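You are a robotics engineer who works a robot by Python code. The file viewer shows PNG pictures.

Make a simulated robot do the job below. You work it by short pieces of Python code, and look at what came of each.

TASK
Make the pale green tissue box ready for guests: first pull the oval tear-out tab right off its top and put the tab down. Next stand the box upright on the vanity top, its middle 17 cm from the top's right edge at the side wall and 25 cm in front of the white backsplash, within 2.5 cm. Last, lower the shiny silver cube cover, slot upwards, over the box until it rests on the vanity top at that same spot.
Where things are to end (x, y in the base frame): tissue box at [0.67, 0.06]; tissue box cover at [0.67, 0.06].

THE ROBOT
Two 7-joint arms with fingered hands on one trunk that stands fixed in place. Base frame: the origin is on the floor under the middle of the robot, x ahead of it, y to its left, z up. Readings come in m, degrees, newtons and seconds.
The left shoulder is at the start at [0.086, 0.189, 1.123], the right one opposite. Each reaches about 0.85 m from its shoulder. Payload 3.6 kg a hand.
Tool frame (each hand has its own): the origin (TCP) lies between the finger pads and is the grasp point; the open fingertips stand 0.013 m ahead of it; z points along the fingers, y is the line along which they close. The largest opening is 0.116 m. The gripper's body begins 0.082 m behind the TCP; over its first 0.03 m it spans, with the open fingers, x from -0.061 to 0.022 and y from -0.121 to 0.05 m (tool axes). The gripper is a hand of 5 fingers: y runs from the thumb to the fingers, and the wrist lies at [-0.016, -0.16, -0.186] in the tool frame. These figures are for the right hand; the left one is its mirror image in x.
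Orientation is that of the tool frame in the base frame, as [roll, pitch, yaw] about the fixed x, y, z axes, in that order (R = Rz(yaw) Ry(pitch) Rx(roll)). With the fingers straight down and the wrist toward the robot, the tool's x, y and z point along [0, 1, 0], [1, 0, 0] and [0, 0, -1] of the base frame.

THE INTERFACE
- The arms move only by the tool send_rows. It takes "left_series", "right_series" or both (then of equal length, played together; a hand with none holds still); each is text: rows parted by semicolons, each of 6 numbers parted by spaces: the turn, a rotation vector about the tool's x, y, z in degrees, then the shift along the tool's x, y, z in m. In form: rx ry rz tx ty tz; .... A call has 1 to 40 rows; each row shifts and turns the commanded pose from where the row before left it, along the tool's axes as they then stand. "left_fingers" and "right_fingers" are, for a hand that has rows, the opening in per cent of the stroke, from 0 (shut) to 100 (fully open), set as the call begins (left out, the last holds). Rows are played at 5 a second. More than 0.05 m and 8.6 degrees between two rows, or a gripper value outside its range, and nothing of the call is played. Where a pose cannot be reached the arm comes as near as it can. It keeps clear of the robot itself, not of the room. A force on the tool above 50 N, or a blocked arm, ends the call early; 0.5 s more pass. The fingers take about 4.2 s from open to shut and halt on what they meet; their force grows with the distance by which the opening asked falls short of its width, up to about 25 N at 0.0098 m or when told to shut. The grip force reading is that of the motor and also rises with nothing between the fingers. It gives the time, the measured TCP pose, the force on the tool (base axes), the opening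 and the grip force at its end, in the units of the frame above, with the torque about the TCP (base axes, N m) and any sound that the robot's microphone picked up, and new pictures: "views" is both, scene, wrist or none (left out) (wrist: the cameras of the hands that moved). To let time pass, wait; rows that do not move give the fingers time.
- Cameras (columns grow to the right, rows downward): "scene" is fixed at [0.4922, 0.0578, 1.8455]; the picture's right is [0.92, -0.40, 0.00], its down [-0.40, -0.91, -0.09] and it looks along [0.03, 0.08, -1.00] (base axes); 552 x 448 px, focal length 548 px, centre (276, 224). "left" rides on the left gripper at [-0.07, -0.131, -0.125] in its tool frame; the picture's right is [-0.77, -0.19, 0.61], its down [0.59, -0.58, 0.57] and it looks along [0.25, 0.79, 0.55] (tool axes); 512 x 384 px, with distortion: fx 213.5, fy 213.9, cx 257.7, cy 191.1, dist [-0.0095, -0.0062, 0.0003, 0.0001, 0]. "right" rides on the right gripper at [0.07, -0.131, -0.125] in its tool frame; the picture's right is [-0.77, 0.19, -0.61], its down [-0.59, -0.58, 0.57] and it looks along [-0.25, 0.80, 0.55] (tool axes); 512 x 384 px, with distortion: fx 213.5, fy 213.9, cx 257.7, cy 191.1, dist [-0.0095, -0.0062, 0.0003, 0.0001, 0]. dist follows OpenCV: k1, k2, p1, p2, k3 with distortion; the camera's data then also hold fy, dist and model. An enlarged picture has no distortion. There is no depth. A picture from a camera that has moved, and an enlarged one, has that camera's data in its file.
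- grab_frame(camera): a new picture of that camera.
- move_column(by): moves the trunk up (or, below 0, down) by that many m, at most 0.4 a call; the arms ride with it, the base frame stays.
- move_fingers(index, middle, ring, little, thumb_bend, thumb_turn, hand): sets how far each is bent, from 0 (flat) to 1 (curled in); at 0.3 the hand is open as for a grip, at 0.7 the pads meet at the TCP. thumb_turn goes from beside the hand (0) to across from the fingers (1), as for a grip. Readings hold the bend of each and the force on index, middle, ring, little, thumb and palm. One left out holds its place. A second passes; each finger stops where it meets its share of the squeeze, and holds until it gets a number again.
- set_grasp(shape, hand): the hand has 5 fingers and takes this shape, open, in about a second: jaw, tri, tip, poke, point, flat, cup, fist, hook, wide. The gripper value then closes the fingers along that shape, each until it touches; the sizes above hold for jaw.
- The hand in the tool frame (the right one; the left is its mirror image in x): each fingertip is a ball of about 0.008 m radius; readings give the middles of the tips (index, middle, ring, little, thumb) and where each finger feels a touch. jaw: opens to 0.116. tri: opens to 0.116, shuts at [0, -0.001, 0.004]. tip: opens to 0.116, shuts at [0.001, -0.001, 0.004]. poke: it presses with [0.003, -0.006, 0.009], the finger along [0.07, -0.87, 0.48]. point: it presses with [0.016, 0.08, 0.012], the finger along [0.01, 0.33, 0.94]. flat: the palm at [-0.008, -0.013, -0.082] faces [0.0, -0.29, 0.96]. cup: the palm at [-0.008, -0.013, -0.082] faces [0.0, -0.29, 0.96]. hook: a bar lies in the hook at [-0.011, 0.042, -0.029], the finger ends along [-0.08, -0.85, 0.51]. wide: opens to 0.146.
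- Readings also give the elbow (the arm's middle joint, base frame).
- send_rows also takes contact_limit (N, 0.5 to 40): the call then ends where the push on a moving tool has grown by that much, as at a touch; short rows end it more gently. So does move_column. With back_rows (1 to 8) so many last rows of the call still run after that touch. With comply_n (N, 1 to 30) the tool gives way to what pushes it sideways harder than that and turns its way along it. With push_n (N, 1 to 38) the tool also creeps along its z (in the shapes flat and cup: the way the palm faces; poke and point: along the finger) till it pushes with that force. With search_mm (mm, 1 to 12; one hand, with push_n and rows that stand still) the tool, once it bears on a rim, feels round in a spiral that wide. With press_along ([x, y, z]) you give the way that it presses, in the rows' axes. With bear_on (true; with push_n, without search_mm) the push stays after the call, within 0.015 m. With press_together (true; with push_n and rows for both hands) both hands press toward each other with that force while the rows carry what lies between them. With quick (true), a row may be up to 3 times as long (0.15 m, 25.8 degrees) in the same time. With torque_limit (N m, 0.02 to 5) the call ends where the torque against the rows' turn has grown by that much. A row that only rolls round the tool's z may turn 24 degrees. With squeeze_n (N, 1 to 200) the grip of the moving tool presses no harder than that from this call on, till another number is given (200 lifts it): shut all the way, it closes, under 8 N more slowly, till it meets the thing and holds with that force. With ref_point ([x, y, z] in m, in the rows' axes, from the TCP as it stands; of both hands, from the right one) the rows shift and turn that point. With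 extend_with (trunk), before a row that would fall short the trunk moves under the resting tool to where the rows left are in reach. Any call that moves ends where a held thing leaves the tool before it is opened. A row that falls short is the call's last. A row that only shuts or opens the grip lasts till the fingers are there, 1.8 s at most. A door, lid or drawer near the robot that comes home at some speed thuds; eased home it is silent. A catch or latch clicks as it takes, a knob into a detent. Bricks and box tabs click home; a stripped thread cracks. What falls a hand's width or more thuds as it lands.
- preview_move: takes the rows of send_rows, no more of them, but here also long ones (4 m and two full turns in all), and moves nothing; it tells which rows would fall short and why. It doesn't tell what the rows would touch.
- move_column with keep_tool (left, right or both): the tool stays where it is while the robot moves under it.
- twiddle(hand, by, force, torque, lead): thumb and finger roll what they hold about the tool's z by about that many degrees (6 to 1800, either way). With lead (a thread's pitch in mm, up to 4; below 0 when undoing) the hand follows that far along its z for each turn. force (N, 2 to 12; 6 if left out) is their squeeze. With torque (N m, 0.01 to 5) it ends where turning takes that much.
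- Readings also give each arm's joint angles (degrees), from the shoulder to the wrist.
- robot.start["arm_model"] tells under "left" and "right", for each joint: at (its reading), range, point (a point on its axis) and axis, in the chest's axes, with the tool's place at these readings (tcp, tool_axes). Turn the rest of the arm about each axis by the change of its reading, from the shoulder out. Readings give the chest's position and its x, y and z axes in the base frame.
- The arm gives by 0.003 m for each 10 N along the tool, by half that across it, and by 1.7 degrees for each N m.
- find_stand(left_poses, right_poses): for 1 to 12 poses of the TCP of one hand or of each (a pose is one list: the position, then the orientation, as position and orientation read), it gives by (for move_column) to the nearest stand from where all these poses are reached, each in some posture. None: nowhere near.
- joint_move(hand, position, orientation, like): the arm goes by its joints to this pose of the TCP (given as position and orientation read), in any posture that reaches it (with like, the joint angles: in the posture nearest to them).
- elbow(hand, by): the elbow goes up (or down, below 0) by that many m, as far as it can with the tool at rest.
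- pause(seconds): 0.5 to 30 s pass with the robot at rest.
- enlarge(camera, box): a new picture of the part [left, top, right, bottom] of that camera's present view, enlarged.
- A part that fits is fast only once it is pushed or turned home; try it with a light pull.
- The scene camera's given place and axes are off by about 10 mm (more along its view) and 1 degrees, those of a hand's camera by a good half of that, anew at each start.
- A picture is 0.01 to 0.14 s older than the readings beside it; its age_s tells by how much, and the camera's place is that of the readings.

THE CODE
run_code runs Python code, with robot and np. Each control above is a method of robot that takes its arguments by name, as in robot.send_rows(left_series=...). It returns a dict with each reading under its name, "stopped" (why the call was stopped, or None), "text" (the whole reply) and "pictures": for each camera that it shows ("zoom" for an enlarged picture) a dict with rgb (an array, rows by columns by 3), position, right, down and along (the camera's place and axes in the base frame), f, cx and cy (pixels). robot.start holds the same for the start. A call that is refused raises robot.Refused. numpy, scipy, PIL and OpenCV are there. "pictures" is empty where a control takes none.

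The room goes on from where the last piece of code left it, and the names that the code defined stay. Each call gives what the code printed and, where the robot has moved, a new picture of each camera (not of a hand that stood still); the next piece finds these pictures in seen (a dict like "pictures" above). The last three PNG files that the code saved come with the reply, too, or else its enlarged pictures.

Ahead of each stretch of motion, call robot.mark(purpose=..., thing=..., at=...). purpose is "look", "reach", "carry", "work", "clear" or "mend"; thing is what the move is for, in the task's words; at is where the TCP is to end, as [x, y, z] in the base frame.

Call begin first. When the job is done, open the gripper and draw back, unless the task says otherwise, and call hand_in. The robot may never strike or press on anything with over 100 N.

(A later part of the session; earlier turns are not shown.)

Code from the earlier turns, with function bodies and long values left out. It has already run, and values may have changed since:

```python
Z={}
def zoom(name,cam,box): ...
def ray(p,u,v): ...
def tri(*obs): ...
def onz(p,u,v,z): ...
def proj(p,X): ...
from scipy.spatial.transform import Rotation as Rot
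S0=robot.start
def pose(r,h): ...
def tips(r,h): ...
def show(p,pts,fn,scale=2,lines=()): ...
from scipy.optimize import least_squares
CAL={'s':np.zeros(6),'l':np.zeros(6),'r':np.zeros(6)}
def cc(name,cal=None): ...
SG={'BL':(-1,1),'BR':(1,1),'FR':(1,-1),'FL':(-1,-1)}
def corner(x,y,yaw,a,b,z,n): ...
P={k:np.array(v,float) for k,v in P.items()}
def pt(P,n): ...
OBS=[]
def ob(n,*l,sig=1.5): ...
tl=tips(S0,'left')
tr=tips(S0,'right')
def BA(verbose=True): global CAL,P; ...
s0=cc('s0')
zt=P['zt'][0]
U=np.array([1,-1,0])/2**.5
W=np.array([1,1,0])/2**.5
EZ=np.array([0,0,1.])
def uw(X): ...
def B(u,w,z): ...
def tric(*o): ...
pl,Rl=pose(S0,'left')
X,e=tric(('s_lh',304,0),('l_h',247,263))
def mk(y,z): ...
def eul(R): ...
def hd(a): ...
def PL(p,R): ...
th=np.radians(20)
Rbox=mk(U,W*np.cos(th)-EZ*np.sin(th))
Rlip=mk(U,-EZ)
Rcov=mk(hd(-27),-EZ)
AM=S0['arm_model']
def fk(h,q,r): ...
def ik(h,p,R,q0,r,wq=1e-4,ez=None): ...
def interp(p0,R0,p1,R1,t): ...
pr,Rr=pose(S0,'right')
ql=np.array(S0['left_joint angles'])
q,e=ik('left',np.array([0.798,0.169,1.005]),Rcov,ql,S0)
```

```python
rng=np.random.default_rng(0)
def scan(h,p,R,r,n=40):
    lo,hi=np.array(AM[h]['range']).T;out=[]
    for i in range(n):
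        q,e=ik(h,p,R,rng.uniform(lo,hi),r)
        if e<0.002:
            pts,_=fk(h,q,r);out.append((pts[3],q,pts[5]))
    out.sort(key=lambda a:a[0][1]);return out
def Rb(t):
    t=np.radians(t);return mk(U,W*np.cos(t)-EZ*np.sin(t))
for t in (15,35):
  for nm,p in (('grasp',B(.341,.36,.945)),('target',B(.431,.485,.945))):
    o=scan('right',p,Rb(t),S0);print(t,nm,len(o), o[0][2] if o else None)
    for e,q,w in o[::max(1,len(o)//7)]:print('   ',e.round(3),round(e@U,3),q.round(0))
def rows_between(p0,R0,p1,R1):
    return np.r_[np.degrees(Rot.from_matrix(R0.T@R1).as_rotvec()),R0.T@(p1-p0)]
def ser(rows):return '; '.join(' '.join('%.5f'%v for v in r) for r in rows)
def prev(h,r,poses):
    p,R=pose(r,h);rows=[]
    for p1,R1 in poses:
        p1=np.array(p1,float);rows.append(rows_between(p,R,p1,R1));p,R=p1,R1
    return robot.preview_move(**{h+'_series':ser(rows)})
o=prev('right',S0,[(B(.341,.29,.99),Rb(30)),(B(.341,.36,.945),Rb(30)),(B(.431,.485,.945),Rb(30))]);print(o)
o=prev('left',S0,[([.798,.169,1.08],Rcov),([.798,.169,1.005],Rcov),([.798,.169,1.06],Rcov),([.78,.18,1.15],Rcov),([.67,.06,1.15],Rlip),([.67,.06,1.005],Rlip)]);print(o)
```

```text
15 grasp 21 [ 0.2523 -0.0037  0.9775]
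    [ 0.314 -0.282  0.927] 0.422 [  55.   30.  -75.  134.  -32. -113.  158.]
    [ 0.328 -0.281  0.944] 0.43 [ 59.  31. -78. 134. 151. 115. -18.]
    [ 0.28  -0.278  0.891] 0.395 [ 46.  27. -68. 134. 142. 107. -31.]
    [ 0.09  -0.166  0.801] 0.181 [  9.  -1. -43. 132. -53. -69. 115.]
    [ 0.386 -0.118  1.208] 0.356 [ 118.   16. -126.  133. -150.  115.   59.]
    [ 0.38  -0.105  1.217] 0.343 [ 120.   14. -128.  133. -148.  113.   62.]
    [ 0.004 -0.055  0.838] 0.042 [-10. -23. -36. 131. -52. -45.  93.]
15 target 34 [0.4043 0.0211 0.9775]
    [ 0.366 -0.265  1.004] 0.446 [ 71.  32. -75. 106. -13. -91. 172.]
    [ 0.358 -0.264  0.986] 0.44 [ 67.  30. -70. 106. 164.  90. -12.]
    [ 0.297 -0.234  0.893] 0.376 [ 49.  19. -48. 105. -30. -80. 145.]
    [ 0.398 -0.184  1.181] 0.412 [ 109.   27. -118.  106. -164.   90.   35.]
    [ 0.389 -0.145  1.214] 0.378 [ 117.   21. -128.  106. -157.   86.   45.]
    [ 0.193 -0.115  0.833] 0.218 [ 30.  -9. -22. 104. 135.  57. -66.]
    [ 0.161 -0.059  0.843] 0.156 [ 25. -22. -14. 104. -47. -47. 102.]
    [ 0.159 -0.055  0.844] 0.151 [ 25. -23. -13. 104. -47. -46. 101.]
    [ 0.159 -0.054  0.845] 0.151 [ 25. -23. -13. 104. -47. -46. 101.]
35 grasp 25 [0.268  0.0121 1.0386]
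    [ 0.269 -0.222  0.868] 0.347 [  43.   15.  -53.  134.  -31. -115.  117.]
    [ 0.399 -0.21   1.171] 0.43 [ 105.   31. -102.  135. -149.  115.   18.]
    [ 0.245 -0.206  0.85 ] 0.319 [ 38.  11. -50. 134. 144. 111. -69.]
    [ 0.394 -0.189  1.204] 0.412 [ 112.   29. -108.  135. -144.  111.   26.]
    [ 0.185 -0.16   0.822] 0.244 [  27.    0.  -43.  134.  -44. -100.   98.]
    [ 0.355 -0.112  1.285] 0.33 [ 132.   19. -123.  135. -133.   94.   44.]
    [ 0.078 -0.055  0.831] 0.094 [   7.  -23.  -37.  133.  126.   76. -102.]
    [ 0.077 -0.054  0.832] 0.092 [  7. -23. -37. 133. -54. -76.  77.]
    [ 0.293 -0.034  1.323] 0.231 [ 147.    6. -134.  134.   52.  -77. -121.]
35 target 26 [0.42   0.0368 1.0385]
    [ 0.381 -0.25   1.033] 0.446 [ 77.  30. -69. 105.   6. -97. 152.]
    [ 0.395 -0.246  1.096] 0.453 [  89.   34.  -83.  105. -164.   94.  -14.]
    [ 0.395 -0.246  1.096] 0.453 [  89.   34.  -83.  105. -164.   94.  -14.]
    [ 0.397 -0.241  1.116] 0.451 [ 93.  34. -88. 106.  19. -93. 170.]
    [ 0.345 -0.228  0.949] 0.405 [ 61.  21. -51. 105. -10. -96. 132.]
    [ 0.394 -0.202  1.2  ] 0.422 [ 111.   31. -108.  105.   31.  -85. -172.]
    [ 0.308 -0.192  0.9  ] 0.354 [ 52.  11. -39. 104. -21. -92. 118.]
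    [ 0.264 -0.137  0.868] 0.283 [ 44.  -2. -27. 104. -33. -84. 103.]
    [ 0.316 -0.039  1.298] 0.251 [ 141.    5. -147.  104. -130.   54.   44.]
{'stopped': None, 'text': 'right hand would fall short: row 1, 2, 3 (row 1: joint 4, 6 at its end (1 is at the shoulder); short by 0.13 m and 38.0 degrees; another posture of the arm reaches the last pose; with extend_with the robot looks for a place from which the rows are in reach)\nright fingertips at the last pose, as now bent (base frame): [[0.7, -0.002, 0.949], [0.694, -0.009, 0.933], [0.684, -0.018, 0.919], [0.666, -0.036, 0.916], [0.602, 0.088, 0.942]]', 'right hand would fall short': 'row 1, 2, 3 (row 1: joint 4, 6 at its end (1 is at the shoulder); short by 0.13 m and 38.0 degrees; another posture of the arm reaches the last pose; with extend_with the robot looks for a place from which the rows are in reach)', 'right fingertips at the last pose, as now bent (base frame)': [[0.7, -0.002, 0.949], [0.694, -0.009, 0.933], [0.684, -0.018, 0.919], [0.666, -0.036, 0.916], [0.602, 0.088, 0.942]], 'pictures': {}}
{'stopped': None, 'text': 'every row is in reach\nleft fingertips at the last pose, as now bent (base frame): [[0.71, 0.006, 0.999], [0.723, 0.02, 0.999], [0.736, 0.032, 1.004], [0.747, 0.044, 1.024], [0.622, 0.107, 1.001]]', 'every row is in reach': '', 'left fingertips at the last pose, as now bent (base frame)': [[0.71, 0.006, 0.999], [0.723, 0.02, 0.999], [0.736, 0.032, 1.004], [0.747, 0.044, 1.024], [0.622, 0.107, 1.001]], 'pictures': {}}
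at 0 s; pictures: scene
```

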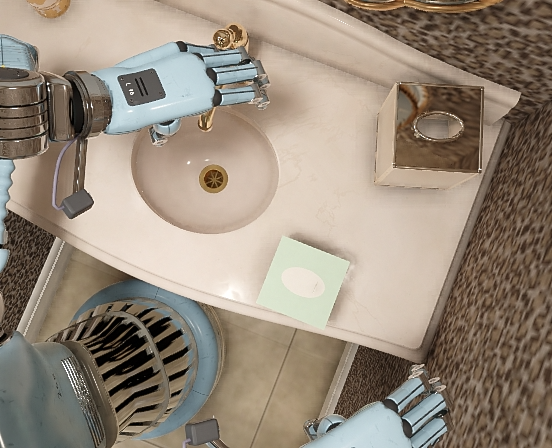

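```python
def Rh(head,t):
    y=hd(head);f=hd(head+90);t=np.radians(t);return mk(y,f*np.cos(t)-EZ*np.sin(t))
def short(o):return o['text'].split('\n')[0][:230]
for t in (10,20,30):
  for nm,path in (('a',[(B(.341,.34,1.04),Rb(t))]),
                ('b',[(B(.38,.36,1.12),Rh(0,t)),(B(.341,.34,1.04),Rb(t))]),
                ('c',[(B(.38,.28,1.0),Rh(0,t)),(B(.341,.32,.96),Rb(t))]),
                ('d',[(B(.38,.40,1.1),Rh(-20,t)),(B(.341,.36,1.04),Rb(t))])):
    print(t,nm,short(prev('right',S0,path+[(B(.341,.357,.945),Rb(t)),(B(.431,.482,.945),Rb(t))])))
```

```text
10 a right hand would fall short: row 1, 2, 3 (row 1: joint 4, 6 at its end (1 is at the shoulder); short by 0.106 m and 45.0 degrees; another posture of the arm reaches the last pose; with extend_with the robot looks for a place from 
10 b right hand would fall short: row 2, 3, 4 (row 2: joint 4 at its end (1 is at the shoulder); short by 0.067 m and 33.0 degrees; another posture of the arm reaches the last pose; with extend_with the robot looks for a place from whi
10 c right hand would fall short: row 2, 3, 4 (row 2: joint 4 at its end (1 is at the shoulder); short by 0.056 m and 37.0 degrees; another posture of the arm reaches the last pose; with extend_with the robot looks for a place from whi
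10 d every row is in reach
20 a right hand would fall short: row 1, 2, 3 (row 1: joint 4, 6 at its end (1 is at the shoulder); short by 0.092 m and 36.0 degrees; another posture of the arm reaches the last pose; with extend_with the robot looks for a place from 
20 b right hand would fall short: row 2, 3, 4 (row 2: joint 4 at its end (1 is at the shoulder); short by 0.067 m and 33.0 degrees; another posture of the arm reaches the last pose; with extend_with the robot looks for a place from whi
20 c right hand would fall short: row 2, 3, 4 (row 2: joint 4 at its end (1 is at the shoulder); short by 0.063 m and 42.0 degrees; another posture of the arm reaches the last pose; with extend_with the robot looks for a place from whi
20 d every row is in reach
30 a right hand would fall short: row 1, 2 (row 1: joint 4, 6 at its end (1 is at the shoulder); short by 0.07 m and 24.0 degrees; another posture of the arm reaches the last pose; with extend_with the robot looks for a place from whic
30 b right hand would fall short: row 2, 3 (row 2: joint 4 at its end (1 is at the shoulder); short by 0.061 m and 29.0 degrees; another posture of the arm reaches the last pose; with extend_with the robot looks for a place from which 
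30 c right hand would fall short: row 2, 3, 4 (row 2: joint 4 at its end (1 is at the shoulder); short by 0.068 m and 45.0 degrees; another posture of the arm reaches the last pose; with extend_with the robot looks for a place from whi
30 d right hand would fall short: row 2, 3 (row 2: joint 6, 7 at its end (1 is at the shoulder); short by 0.019 m and 6.0 degrees; another posture of the arm reaches the last pose; with extend_with the robot looks for a place from whic
at 0 s; pictures: scene
```

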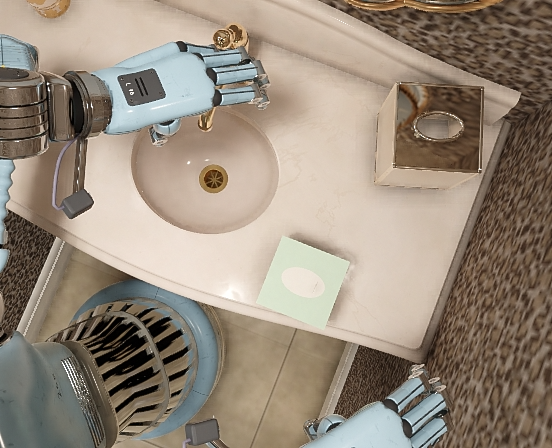

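```python
ST={'r':S0}
def curve(p0,R0,wps,n=None,vmax=0.035,wmax=7.5,blend=0.35):
    ps=[np.array(p0,float)]+[np.array(w[0],float) for w in wps];Rs=[R0]+[w[1] for w in wps]
    pts=[(ps[0],Rs[0])]
    def seg(a,b,m=20):
        for t in np.linspace(0,1,m+1)[1:]:pts.append(interp(*a,*b,t))
    for i in range(1,len(ps)):
        cur=(ps[i],Rs[i])
        if i==len(ps)-1:seg(pts[-1],cur);break
        bl=wps[i-1][2] if len(wps[i-1])>2 else blend
        a=interp(*cur,ps[i-1],Rs[i-1],bl);b=interp(*cur,ps[i+1],Rs[i+1],bl);seg(pts[-1],a)
        for t in np.linspace(0,1,21)[1:]:pts.append(interp(*interp(*a,*cur,t),*interp(*cur,*b,t),t))
    d=[max(np.linalg.norm(b[0]-a[0])/vmax,np.degrees(Rot.from_matrix(a[1].T@b[1]).magnitude())/wmax)+1e-9 for a,b in zip(pts,pts[1:])]
    s=np.r_[0,np.cumsum(d)];need=int(np.ceil(s[-1]+(2 if s[-1]>2 else 1)))
    if n is None:return need
    v=np.minimum(np.minimum(np.arange(1,n+1),np.arange(n,0,-1))/3,1);ss=np.cumsum(v)/v.sum()*s[-1]
    rows=[];p,R=pts[0]
    for x in ss:
        i=min(np.searchsorted(s,x,side='right')-1,len(d)-1);p1,R1=interp(*pts[i],*pts[i+1],min(1,(x-s[i])/d[i]))
        rows.append(rows_between(p,R,p1,R1));p,R=p1,R1
    return rows
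def plan(left=None,right=None,n=None,hold=0,**kw):
    hs={h:w for h,w in (('left',left),('right',right)) if w}
    N=max([curve(*pose(ST['r'],h),w,**kw) for h,w in hs.items()]+[n or 0])
    return {h+'_series':ser(curve(*pose(ST['r'],h),w,n=N,**kw)+[np.zeros(6)]*hold) for h,w in hs.items()}
def rep(r,hs=('left','right')):
    ST['r']=r;print('t',r['time_s'],'stopped:',r['stopped'])
    for h in hs:
        p,R=pose(r,h)
        print(h,p,'uw',uw(p),r[h+'_orientation'],'F',r[h+'_wrist_force'],'T',r[h+'_torque'],'w',r[h+'_grip_width'],'gf',r[h+'_grip_force'],'ff',r[h+'_finger forces'],'q',r[h+'_joint angles'],'elb',r[h+'_elbow'])
    for k in r:
        if k not in S0:print('  *',k,r[k])
    print('chest',r['chest position'])
    return r
Rbox=Rb(15)
pa=plan(right=[(B(.385,.42,1.12),Rh(-20,15),0.4),(B(.341,.357,1.06),Rbox)],left=[(B(.30,.44,1.16),Rlip)])
print(len(pa['right_series'].split(';')))
print(robot.preview_move(**pa)['text'])
ex=ser([rows_between(B(.341,.357,1.06),Rbox,B(.341,.357,.945),Rbox),rows_between(B(.341,.357,.945),Rbox,B(.431,.482,.945),Rbox)])
print(robot.preview_move(right_series=pa['right_series']+';'+ex)['text'])
```

```text
16
every row is in reach
left fingertips at the last pose, as now bent (base frame): [[0.563, 0.045, 1.155], [0.577, 0.059, 1.155], [0.589, 0.072, 1.16], [0.601, 0.083, 1.18], [0.476, 0.146, 1.156]]
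right fingertips at the last pose, as now bent (base frame): [[0.545, -0.03, 1.066], [0.542, -0.034, 1.048], [0.535, -0.04, 1.032], [0.518, -0.057, 1.022], [0.449, 0.061, 1.058]]
every row is in reach
right fingertips at the last pose, as now bent (base frame): [[0.697, -0.006, 0.951], [0.694, -0.009, 0.933], [0.687, -0.016, 0.917], [0.67, -0.032, 0.906], [0.601, 0.086, 0.943]]
at 0 s; pictures: scene
```

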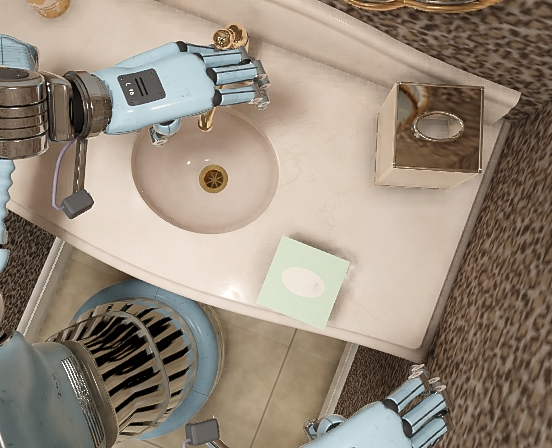

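```python
robot.mark(purpose='reach',thing='tissue box',at=[float(v) for v in B(.341,.357,.945)])
r=robot.set_grasp(shape='wide',hand='right');r=robot.set_grasp(shape='tip',hand='left');ST['r']=r
print(r['right_fingertips'],r['right_bend'],r['left_fingertips'],r['left_bend'])
pa=plan(right=[(B(.385,.42,1.12),Rh(-20,15),0.4),(B(.341,.357,1.065),Rbox)],left=[(B(.275,.455,1.165),Rlip)])
r=rep(robot.send_rows(**pa,left_fingers=30));R1=r
print(r['left_fingertips'])
```

```text
[[0.0095, 0.0807, -0.0049], [-0.0096, 0.0808, -0.0047], [-0.0281, 0.0809, -0.0102], [-0.044, 0.0781, -0.032], [-0.0001, -0.0798, -0.0046]] [0.22, 0.23, 0.22, 0.16, 0.38, 0.97] [[-0.0004, 0.0662, 0.0044], [0.0096, -0.0197, -0.0392], [0.0263, -0.0259, -0.0465], [0.0379, -0.0273, -0.0523], [-0.0003, -0.0668, 0.0041]] [0.3, 0.91, 0.93, 0.92, 0.36, 0.98]
t 5.8 stopped: None
left [0.5167 0.1276 1.1645] uw [0.2751 0.4556 1.1645] [-179.7, -0.2, 45.0] F [-0.6, -0.2, 0.0] T [0.0, -0.01, -0.01] w 0.0371 gf 0.1 ff [0.0, 0.0, 0.0, 0.0, 0.0, 0.1] q [76.0, 64.4, -12.4, 107.3, 91.4, -91.2, 13.1] elb [0.3095, 0.4099, 1.1333]
right [0.4933 0.012  1.0642] uw [0.3403 0.3573 1.0642] [-179.0, -74.8, 44.1] F [1.4, 0.8, -0.9] T [0.0, -0.04, -0.02] w 0.1457 gf 0.0 ff [0.0, 0.0, 0.1, 0.0, 0.0, 0.1] q [50.0, 13.6, -47.5, 142.2, -34.8, -114.8, 121.4] elb [0.2986, -0.2045, 0.8949]
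  * left joints allow a turn about the tool's z of [70.0, -150.0]
  * right joints allow a turn about the tool's z of [20.0, -170.0]
chest [0.0459, 0.0, 1.1158]
[[0.0004, 0.0252, 0.0046], [0.01, -0.0195, -0.0403], [0.0251, -0.0273, -0.0515], [0.0368, -0.0297, -0.0594], [-0.0014, -0.0282, 0.0046]]
at 6 s; pictures: scene, right, left
```

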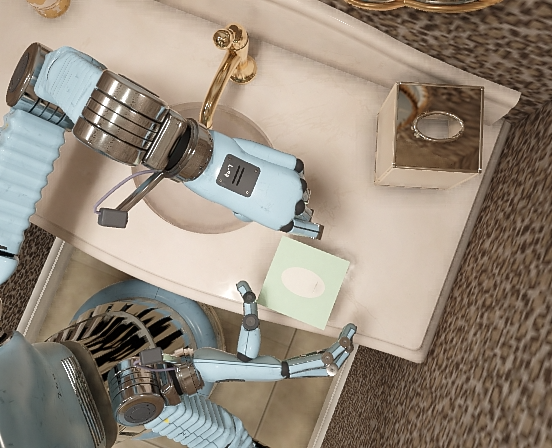

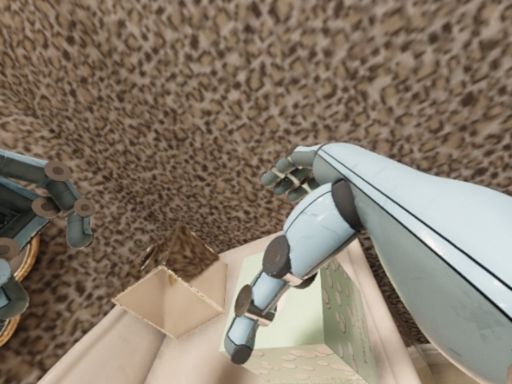

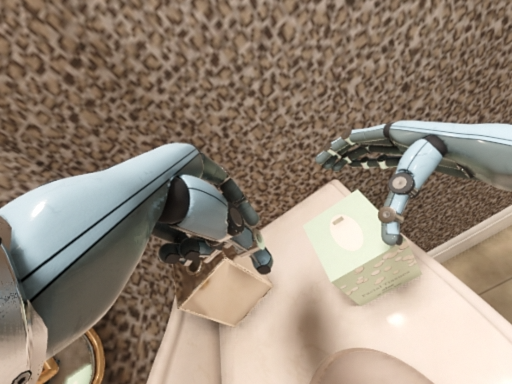

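```python
def edges(o):
    ns=['BL','BR','FR','FL'];L=[]
    for i,n in enumerate(ns):
        m=ns[(i+1)%4];L+=[(pt(P,f'{o}.t.{n}'),pt(P,f'{o}.t.{m}')),(pt(P,f'{o}.t.{n}'),pt(P,f'{o}.b.{n}')),(pt(P,f'{o}.b.{n}'),pt(P,f'{o}.b.{m}'))]
    return L
def names(o):return [f'{o}.{l}.{n}' for l in 'tb' for n in SG]
def view(name,cam,box,ns,fn,extra=()):
    zoom(name,cam,box);c=cc(name);show(c,[pt(P,n) for n in ns]+list(extra),fn)
    print(name,{n:tuple(int(v) for v in ((proj(c,pt(P,n))+.5)*2).round()) for n in ns},[tuple(int(v) for v in ((proj(c,x)+.5)*2).round()) for x in extra])
view('l1_box','left',[295,180,435,310],names('box')+['lipB','lipF'],'a.png',tips(R1,'right')[[4]])
view('r1_box','right',[210,235,390,384],names('box')+['lipB','lipF'],'b.png',tips(R1,'right')[[4]])
view('s1_h','scene',[220,220,380,380],names('box')+['lipB','lipF'],'c.png',tips(R1,'right')[[0,4]])
```

```text
l1_box {'box.t.BL': (321, 601), 'box.t.BR': (149, 268), 'box.t.FR': (471, 56), 'box.t.FL': (766, 351), 'box.b.BL': (492, 741), 'box.b.BR': (313, 431), 'box.b.FR': (593, 263), 'box.b.FL': (859, 553), 'lipB': (320, 249), 'lipF': (380, 214)} [(687, 322)]
r1_box {'box.t.BL': (111, 601), 'box.t.BR': (236, 124), 'box.t.FR': (607, 1), 'box.t.FL': (651, 566), 'box.b.BL': (448, 815), 'box.b.BR': (469, 349), 'box.b.FR': (821, 285), 'box.b.FL': (948, 842), 'lipB': (329, 176), 'lipF': (401, 160)} [(210, 545)]
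s1_h {'box.t.BL': (457, 88), 'box.t.BR': (835, 236), 'box.t.FR': (689, 618), 'box.t.FL': (308, 466), 'box.b.BL': (456, 115), 'box.b.BR': (786, 244), 'box.b.FR': (659, 578), 'box.b.FL': (326, 445), 'lipB': (654, 346), 'lipF': (631, 410)} [(833, 610), (231, 379)]
at 6 s; pictures: a.png, b.png, c.png
```

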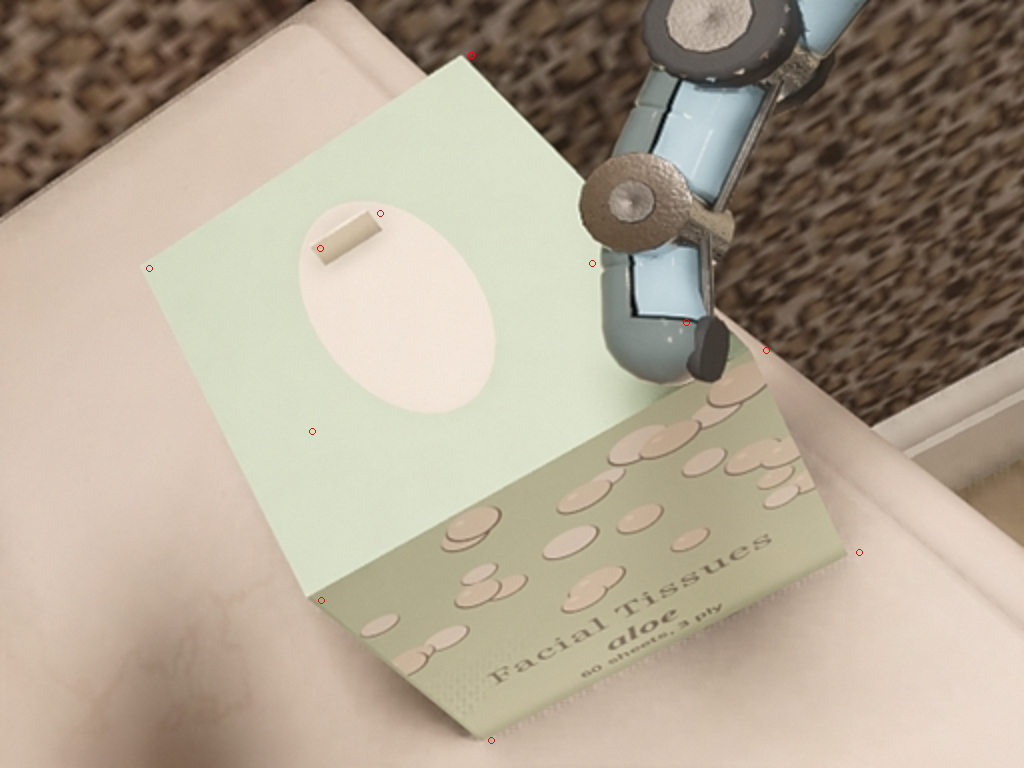

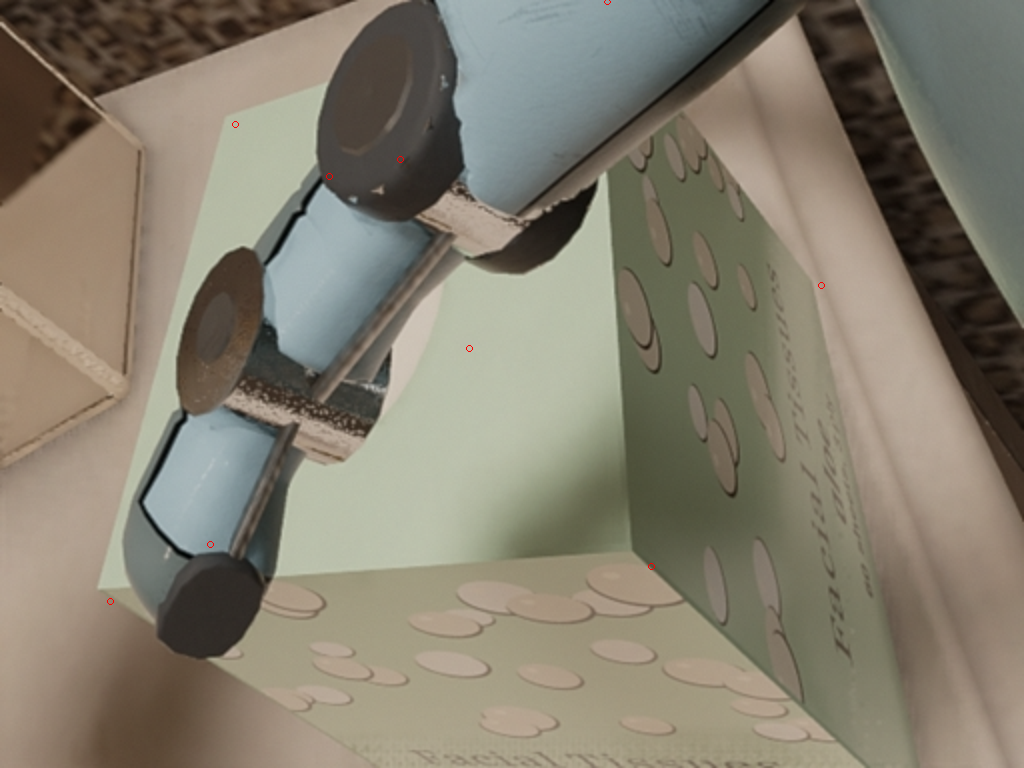

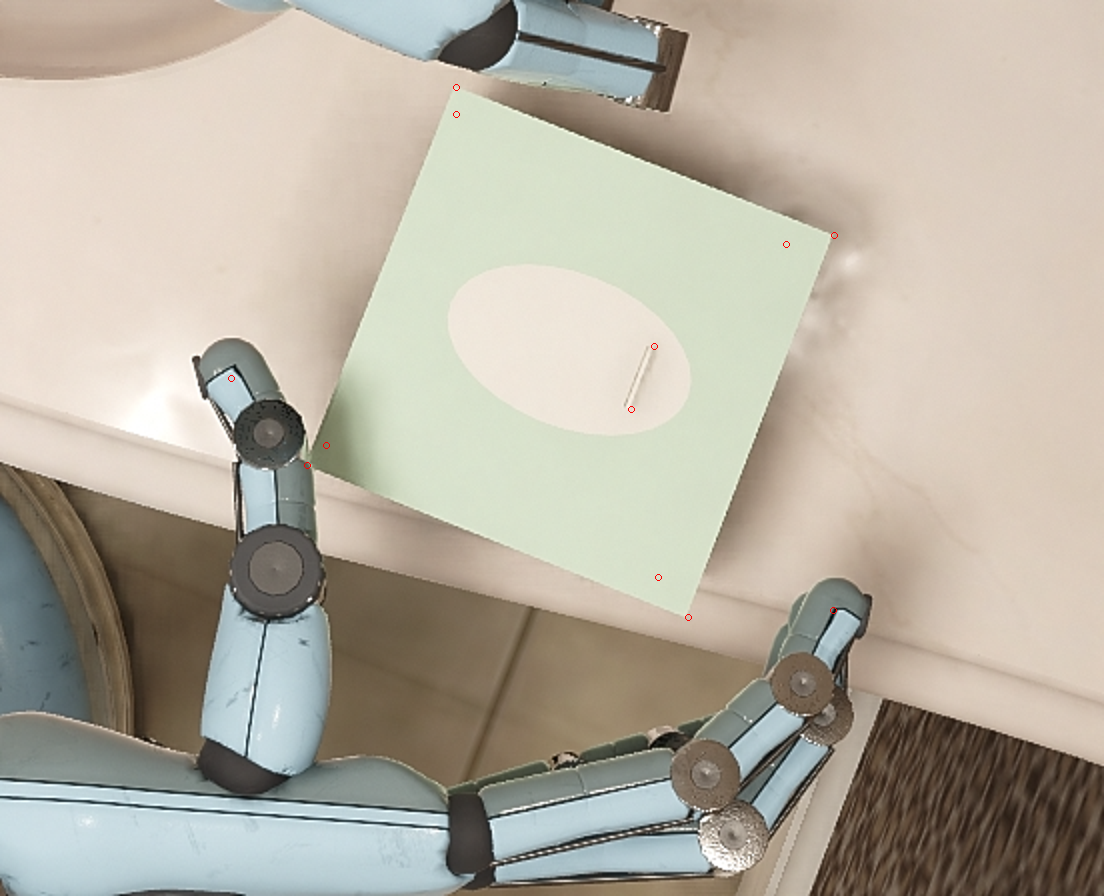

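```python
view('l1_cov','left',[160,225,290,335],names('cov'),'d.png',tips(R1,'left')[[0,4]])
view('r1_cov','right',[55,205,235,345],names('cov'),'e.png',tips(R1,'left')[[0,4]])
view('l1_lip','left',[305,200,385,260],['lipB','lipF'],'f.png')
```

```text
l1_cov {'cov.t.BL': (197, 581), 'cov.t.BR': (155, 272), 'cov.t.FR': (410, -3), 'cov.t.FL': (519, 231), 'cov.b.BL': (591, 709), 'cov.b.BR': (485, 425), 'cov.b.FR': (701, 191), 'cov.b.FL': (853, 424)} [(704, -45), (792, 251)]
r1_cov {'cov.t.BL': (351, 512), 'cov.t.BR': (508, 252), 'cov.t.FR': (723, 98), 'cov.t.FL': (623, 326), 'cov.b.BL': (703, 723), 'cov.b.BR': (771, 450), 'cov.b.FR': (972, 322), 'cov.b.FL': (956, 578)} [(154, 181), (-280, 561)]
l1_lip {'lipB': (362, 288), 'lipF': (492, 211)} []
at 6 s; pictures: d.png, e.png, f.png
```

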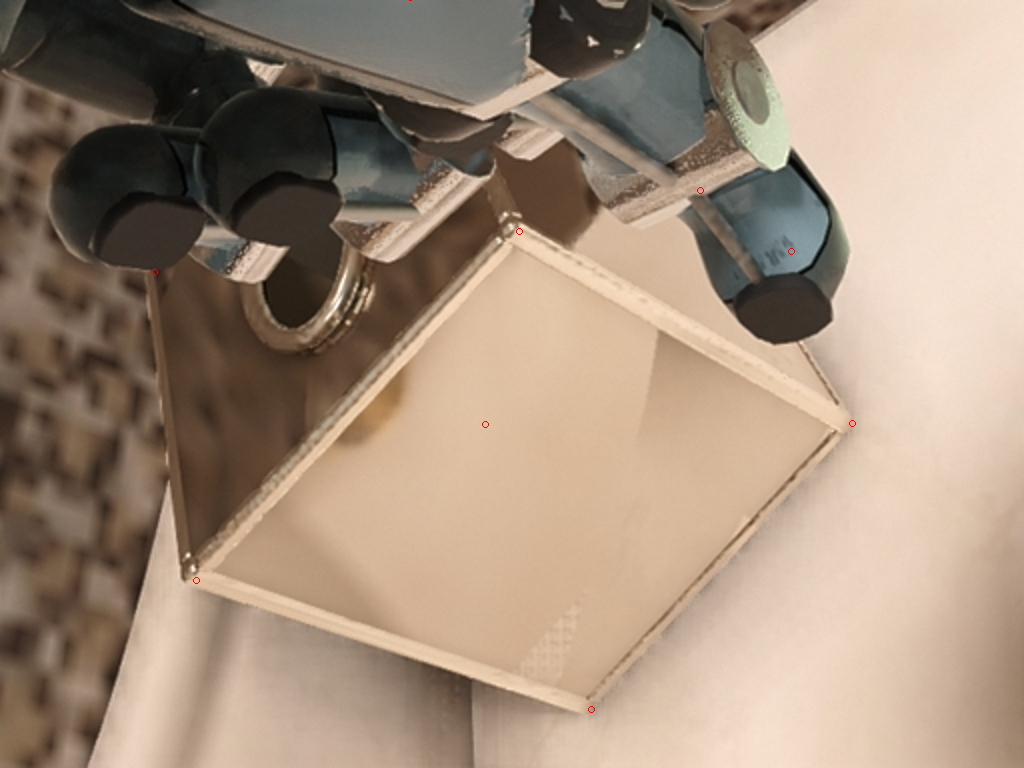

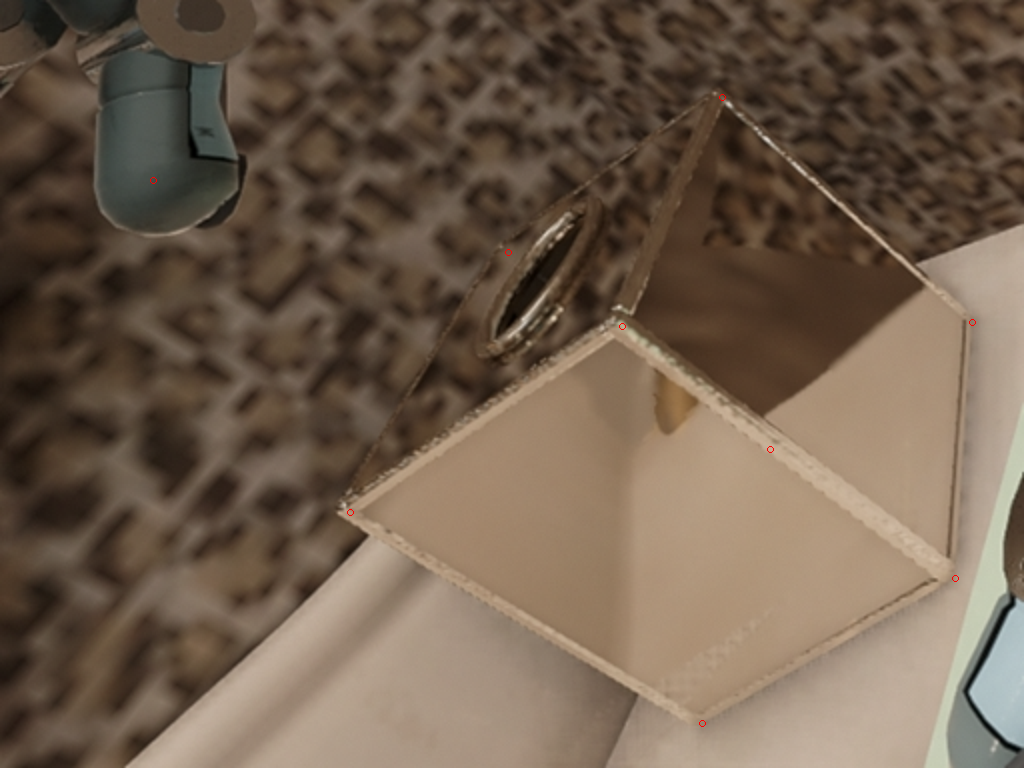

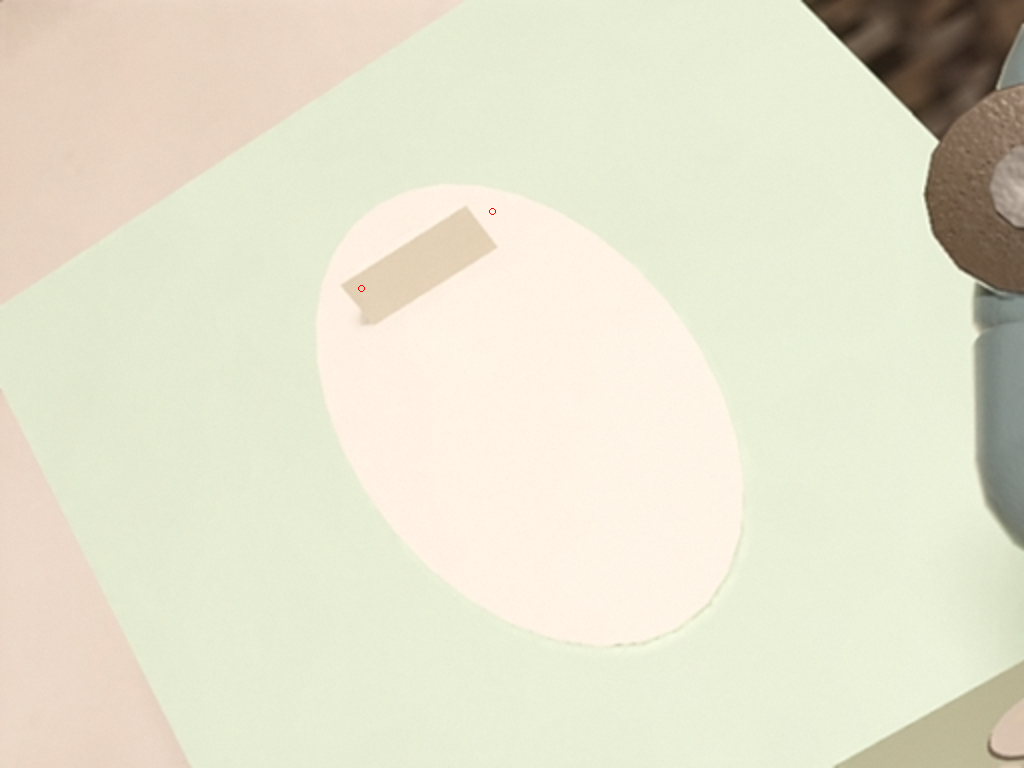

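```python
def ob2(cam,d,sig=1.5):
    for n,(u,v) in d.items():OBS.append((n,cam,np.array([u,v])/2-.25,sig))
ob2('l1_box',{'box.t.BL':(308,597),'box.t.BR':(140,266),'box.t.FR':(462,55),'box.t.FL':(752,350),'box.b.BL':(480,739),'box.b.FL':(847,554)})
ob2('r1_box',{'box.t.BL':(98,589),'box.t.BR':(226,117),'box.t.FL':(632,550),'box.b.FR':(813,281)})
ob2('l1_lip',{'lipB':(338,281),'lipF':(463,201)},sig=3)
ob2('s1_h',{'lipB':(652,346),'lipF':(629,408)})
ob2('l1_cov',{'cov.t.BL':(190,572),'cov.t.FL':(510,226),'cov.b.BL':(584,706),'cov.b.FL':(843,420)},sig=2.5)
ob2('r1_cov',{'cov.t.BL':(346,508),'cov.t.FL':(620,317),'cov.t.FR':(719,97),'cov.b.BL':(697,717),'cov.b.FL':(948,572),'cov.b.FR':(967,319)},sig=2.5)
OBS.append((tips(R1,'left')[0],'r1_cov',np.array([158,176])/2,4))
OBS.append((tips(R1,'right')[0],'s1_h',np.array([834,609])/2,3))
OBS.append((tips(R1,'right')[4],'s1_h',np.array([234,373])/2,3))
OBS.append((tips(R1,'right')[4],'l1_box',np.array([664,320])/2,4))
BA()
print(uw(np.r_[P['box'][:2],P['zt']+P['bs'][2]]),uw(P['lipB']),uw(P['lipF']))
c=cc('l1_lip');zb=P['zt'][0]+P['bs'][2]
print('lip foot',uw(onz(c,371/2,325/2,zb)),uw(onz(c,497/2,247/2,zb)))
c=cc('s1_h');print('oval',[uw(onz(c,u/2,v/2,zb)) for u,v in ((451,304),(688,396),(598,277),(541,423))])
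```

```text
zt [0.8719] +- [0.0018]
box [ 0.517   0.0348 -0.7848] +- [0.0007 0.0005 0.0022]
bs [0.1115 0.1114 0.1242] +- [0.0005 0.0005 0.0011]
cov [ 0.7954  0.1676 -0.4713] +- [0.0017 0.0006 0.0042]
cs [0.1281 0.1283 0.1623] +- [0.0009 0.0008 0.001 ]
lipB [0.5374 0.0273 1.0074] +- [0.0009 0.0006 0.0017]
lipF [0.5249 0.0143 1.0067] +- [0.0008 0.0007 0.0018]
drain [0.44   0.2909 0.7274] +- [0.0015 0.0021 0.0104]
s [-0.0013 -0.0109  0.0011 -0.0009 -0.0058  0.0016] +- [0.0031 0.0041 0.0018 0.003  0.0026 0.0018]
l [ 0.0052  0.0065 -0.0149  0.0017 -0.0038 -0.0072] +- [0.0028 0.0031 0.0019 0.0013 0.0012 0.0009]
r [ 0.0026  0.0064  0.0089  0.0002 -0.0046  0.0049] +- [0.0019 0.0022 0.0022 0.0008 0.0008 0.0008]
res lipF r_box [ 0.1831 -4.0368]
res [0.4337 0.0652 1.0657] l1_box [4.3486 6.088 ]
[0.341  0.3901 0.9962] [0.3607 0.3993 1.0074] [0.361  0.3813 1.0067]
lip foot [0.361  0.3999 0.9962] [0.3608 0.3816 0.9962]
oval [array([0.3058, 0.3896, 0.9962]), array([0.3755, 0.3901, 0.9962]), array([0.3408, 0.4114, 0.9962]), array([0.3407, 0.3684, 0.9962])]
at 6 s; pictures: none, as the robot has not moved
```

```python
pa=plan(right=[(B(.341,.355,.955),Rbox)],left=[(B(.361,.3905,1.04),Rlip)],vmax=0.025)
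o=robot.preview_move(**pa);print(short(o))
if 'every row is in reach' in o:
    r=rep(robot.send_rows(**pa,left_fingers=15))
    print(uw(tips(r,'right').T.T[0]),[uw(t) for t in tips(r,'right')])
    p,R=pose(r,'right');err=rows_between(p,R,B(.341,.355,.955),Rbox);print(err)
    if r['stopped'] is None and np.abs(err[:3]).max()<1.5 and np.abs(err[3:]).max()<0.003:
        r=rep(robot.send_rows(right_series=ser([np.zeros(6)]*2),right_fingers=60,squeeze_n=16))
        print(r['right_fingertips'],r['right_bend'],r['left_fingertips'])
```

```text
every row is in reach
t 7.9 stopped: None
left [0.5305 0.0195 1.0399] uw [0.3613 0.3889 1.0399] [179.7, 0.2, 45.0] F [0.0, -0.1, 0.1] T [-0.02, -0.03, 0.02] w 0.0164 gf 0.1 ff [0.0, 0.1, 0.0, 0.0, 0.0, 0.1] q [68.9, 51.4, -26.8, 117.8, 70.2, -80.4, 24.7] elb [0.3365, 0.3672, 1.0667]
right [0.4927 0.0097 0.9545] uw [0.3415 0.3553 0.9545] [178.6, -75.1, 46.7] F [0.5, -0.6, -0.4] T [0.02, 0.01, -0.01] w 0.1458 gf 0.1 ff [0.0, 0.0, 0.0, 0.1, 0.2, 0.0] q [27.7, 16.4, -53.4, 135.1, -47.3, -91.3, 130.3] elb [0.1936, -0.2476, 0.8296]
  * left joints allow a turn about the tool's z of [90.0, -140.0]
  * right joints allow a turn about the tool's z of [40.0, -240.0]
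chest [0.0461, -0.0003, 1.1155]
[0.4222 0.3534 0.9654] [array([0.4222, 0.3534, 0.9654]), array([0.4224, 0.3487, 0.9469]), array([0.4227, 0.3387, 0.9305]), array([0.4201, 0.3135, 0.9207]), array([0.2618, 0.3503, 0.9551])]
[-0.2425 -0.1053  0.4373  0.0004 -0.0005 -0.0004]
t 9.4 stopped: None
left [0.5305 0.0198 1.0399] uw [0.3611 0.3891 1.0399] [179.8, 0.3, 45.2] F [-0.3, -0.1, 0.3] T [-0.01, -0.02, 0.0] w 0.0164 gf 0.0 ff [0.0, 0.0, 0.0, 0.0, 0.0, 0.0] q [68.8, 51.5, -26.7, 117.8, 70.3, -80.4, 24.7] elb [0.3324, 0.3684, 1.0637]
right [0.4932 0.009  0.9563] uw [0.3424 0.3551 0.9563] [178.8, -75.2, 46.3] F [-0.1, -1.6, 1.0] T [-0.03, -0.11, -0.06] w 0.1165 gf 15.7 ff [6.9, 2.0, 3.1, 0.0, 10.7, 0.0] q [27.8, 16.4, -53.4, 135.1, -47.4, -91.4, 130.3] elb [0.1932, -0.2457, 0.8276]
  * left_mean force [0.25, 0.0, -0.14]
  * right_mean force [-0.14, -0.31, 0.42]
  * right_touch [[0.0109, 0.0587, -0.0154], [-0.0094, 0.0579, 0.0039], [-0.0282, 0.0579, -0.0007], None, [0.0034, -0.0516, -0.0233]]
  * right joints allow a turn about the tool's z of [40.0, -240.0]
chest [0.0461, -0.0004, 1.1155]
[[0.0087, 0.0633, 0.0053], [-0.0102, 0.0638, 0.0048], [-0.028, 0.0639, -0.0003], [-0.0438, 0.0635, -0.0183], [-0.0001, -0.0636, 0.0049]] [0.32, 0.31, 0.32, 0.34, 0.3, 0.98] [[0.0, 0.0175, 0.0049], [0.0086, -0.0206, -0.0409], [0.0251, -0.0273, -0.0515], [0.0368, -0.0297, -0.0594], [-0.0004, -0.0179, 0.0041]]
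at 9 s; pictures: scene, right, left
```

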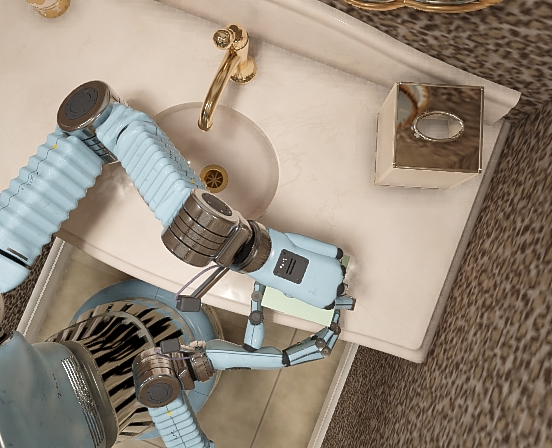

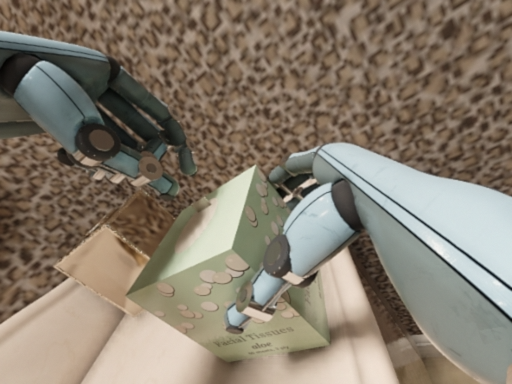

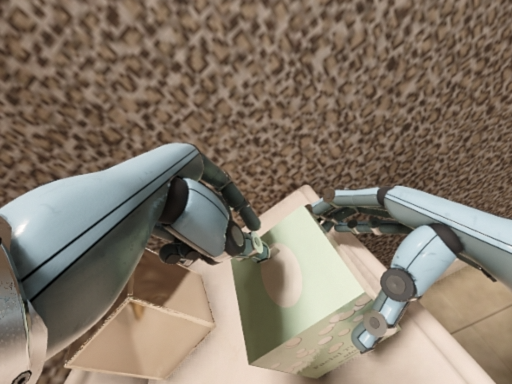

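```python
R2=ST['r']
view('l2_box','left',[200,195,400,384],names('box')+['lipB','lipF'],'a.png',tips(R2,'left')[[0,4]])
view('r2_box','right',[115,140,345,370],names('box')+['lipB','lipF'],'b.png',tips(R2,'left')[[0,4]])
view('s2_h','scene',[230,250,370,370],names('box')+['lipB','lipF'],'c.png',tips(R2,'right')[[0,4]])
```

```text
l2_box {'box.t.BL': (297, 671), 'box.t.BR': (246, 234), 'box.t.FR': (547, 32), 'box.t.FL': (786, 427), 'box.b.BL': (567, 729), 'box.b.BR': (455, 366), 'box.b.FR': (706, 221), 'box.b.FL': (935, 569), 'lipB': (367, 237), 'lipF': (425, 202)} [(321, 114), (347, 224)]
r2_box {'box.t.BL': (165, 513), 'box.t.BR': (374, 218), 'box.t.FR': (618, 76), 'box.t.FL': (502, 394), 'box.b.BL': (503, 729), 'box.b.BR': (580, 416), 'box.b.FR': (821, 342), 'box.b.FL': (851, 715), 'lipB': (393, 210), 'lipF': (438, 186)} [(375, 90), (309, 157)]
s2_h {'box.t.BL': (425, -107), 'box.t.BR': (927, 90), 'box.t.FR': (733, 598), 'box.t.FL': (227, 396), 'box.b.BL': (424, -73), 'box.b.BR': (862, 99), 'box.b.FR': (693, 541), 'box.b.FL': (252, 366), 'lipB': (687, 237), 'lipF': (656, 321)} [(808, 473), (251, 264)]
at 9 s; pictures: a.png, b.png, c.png
```

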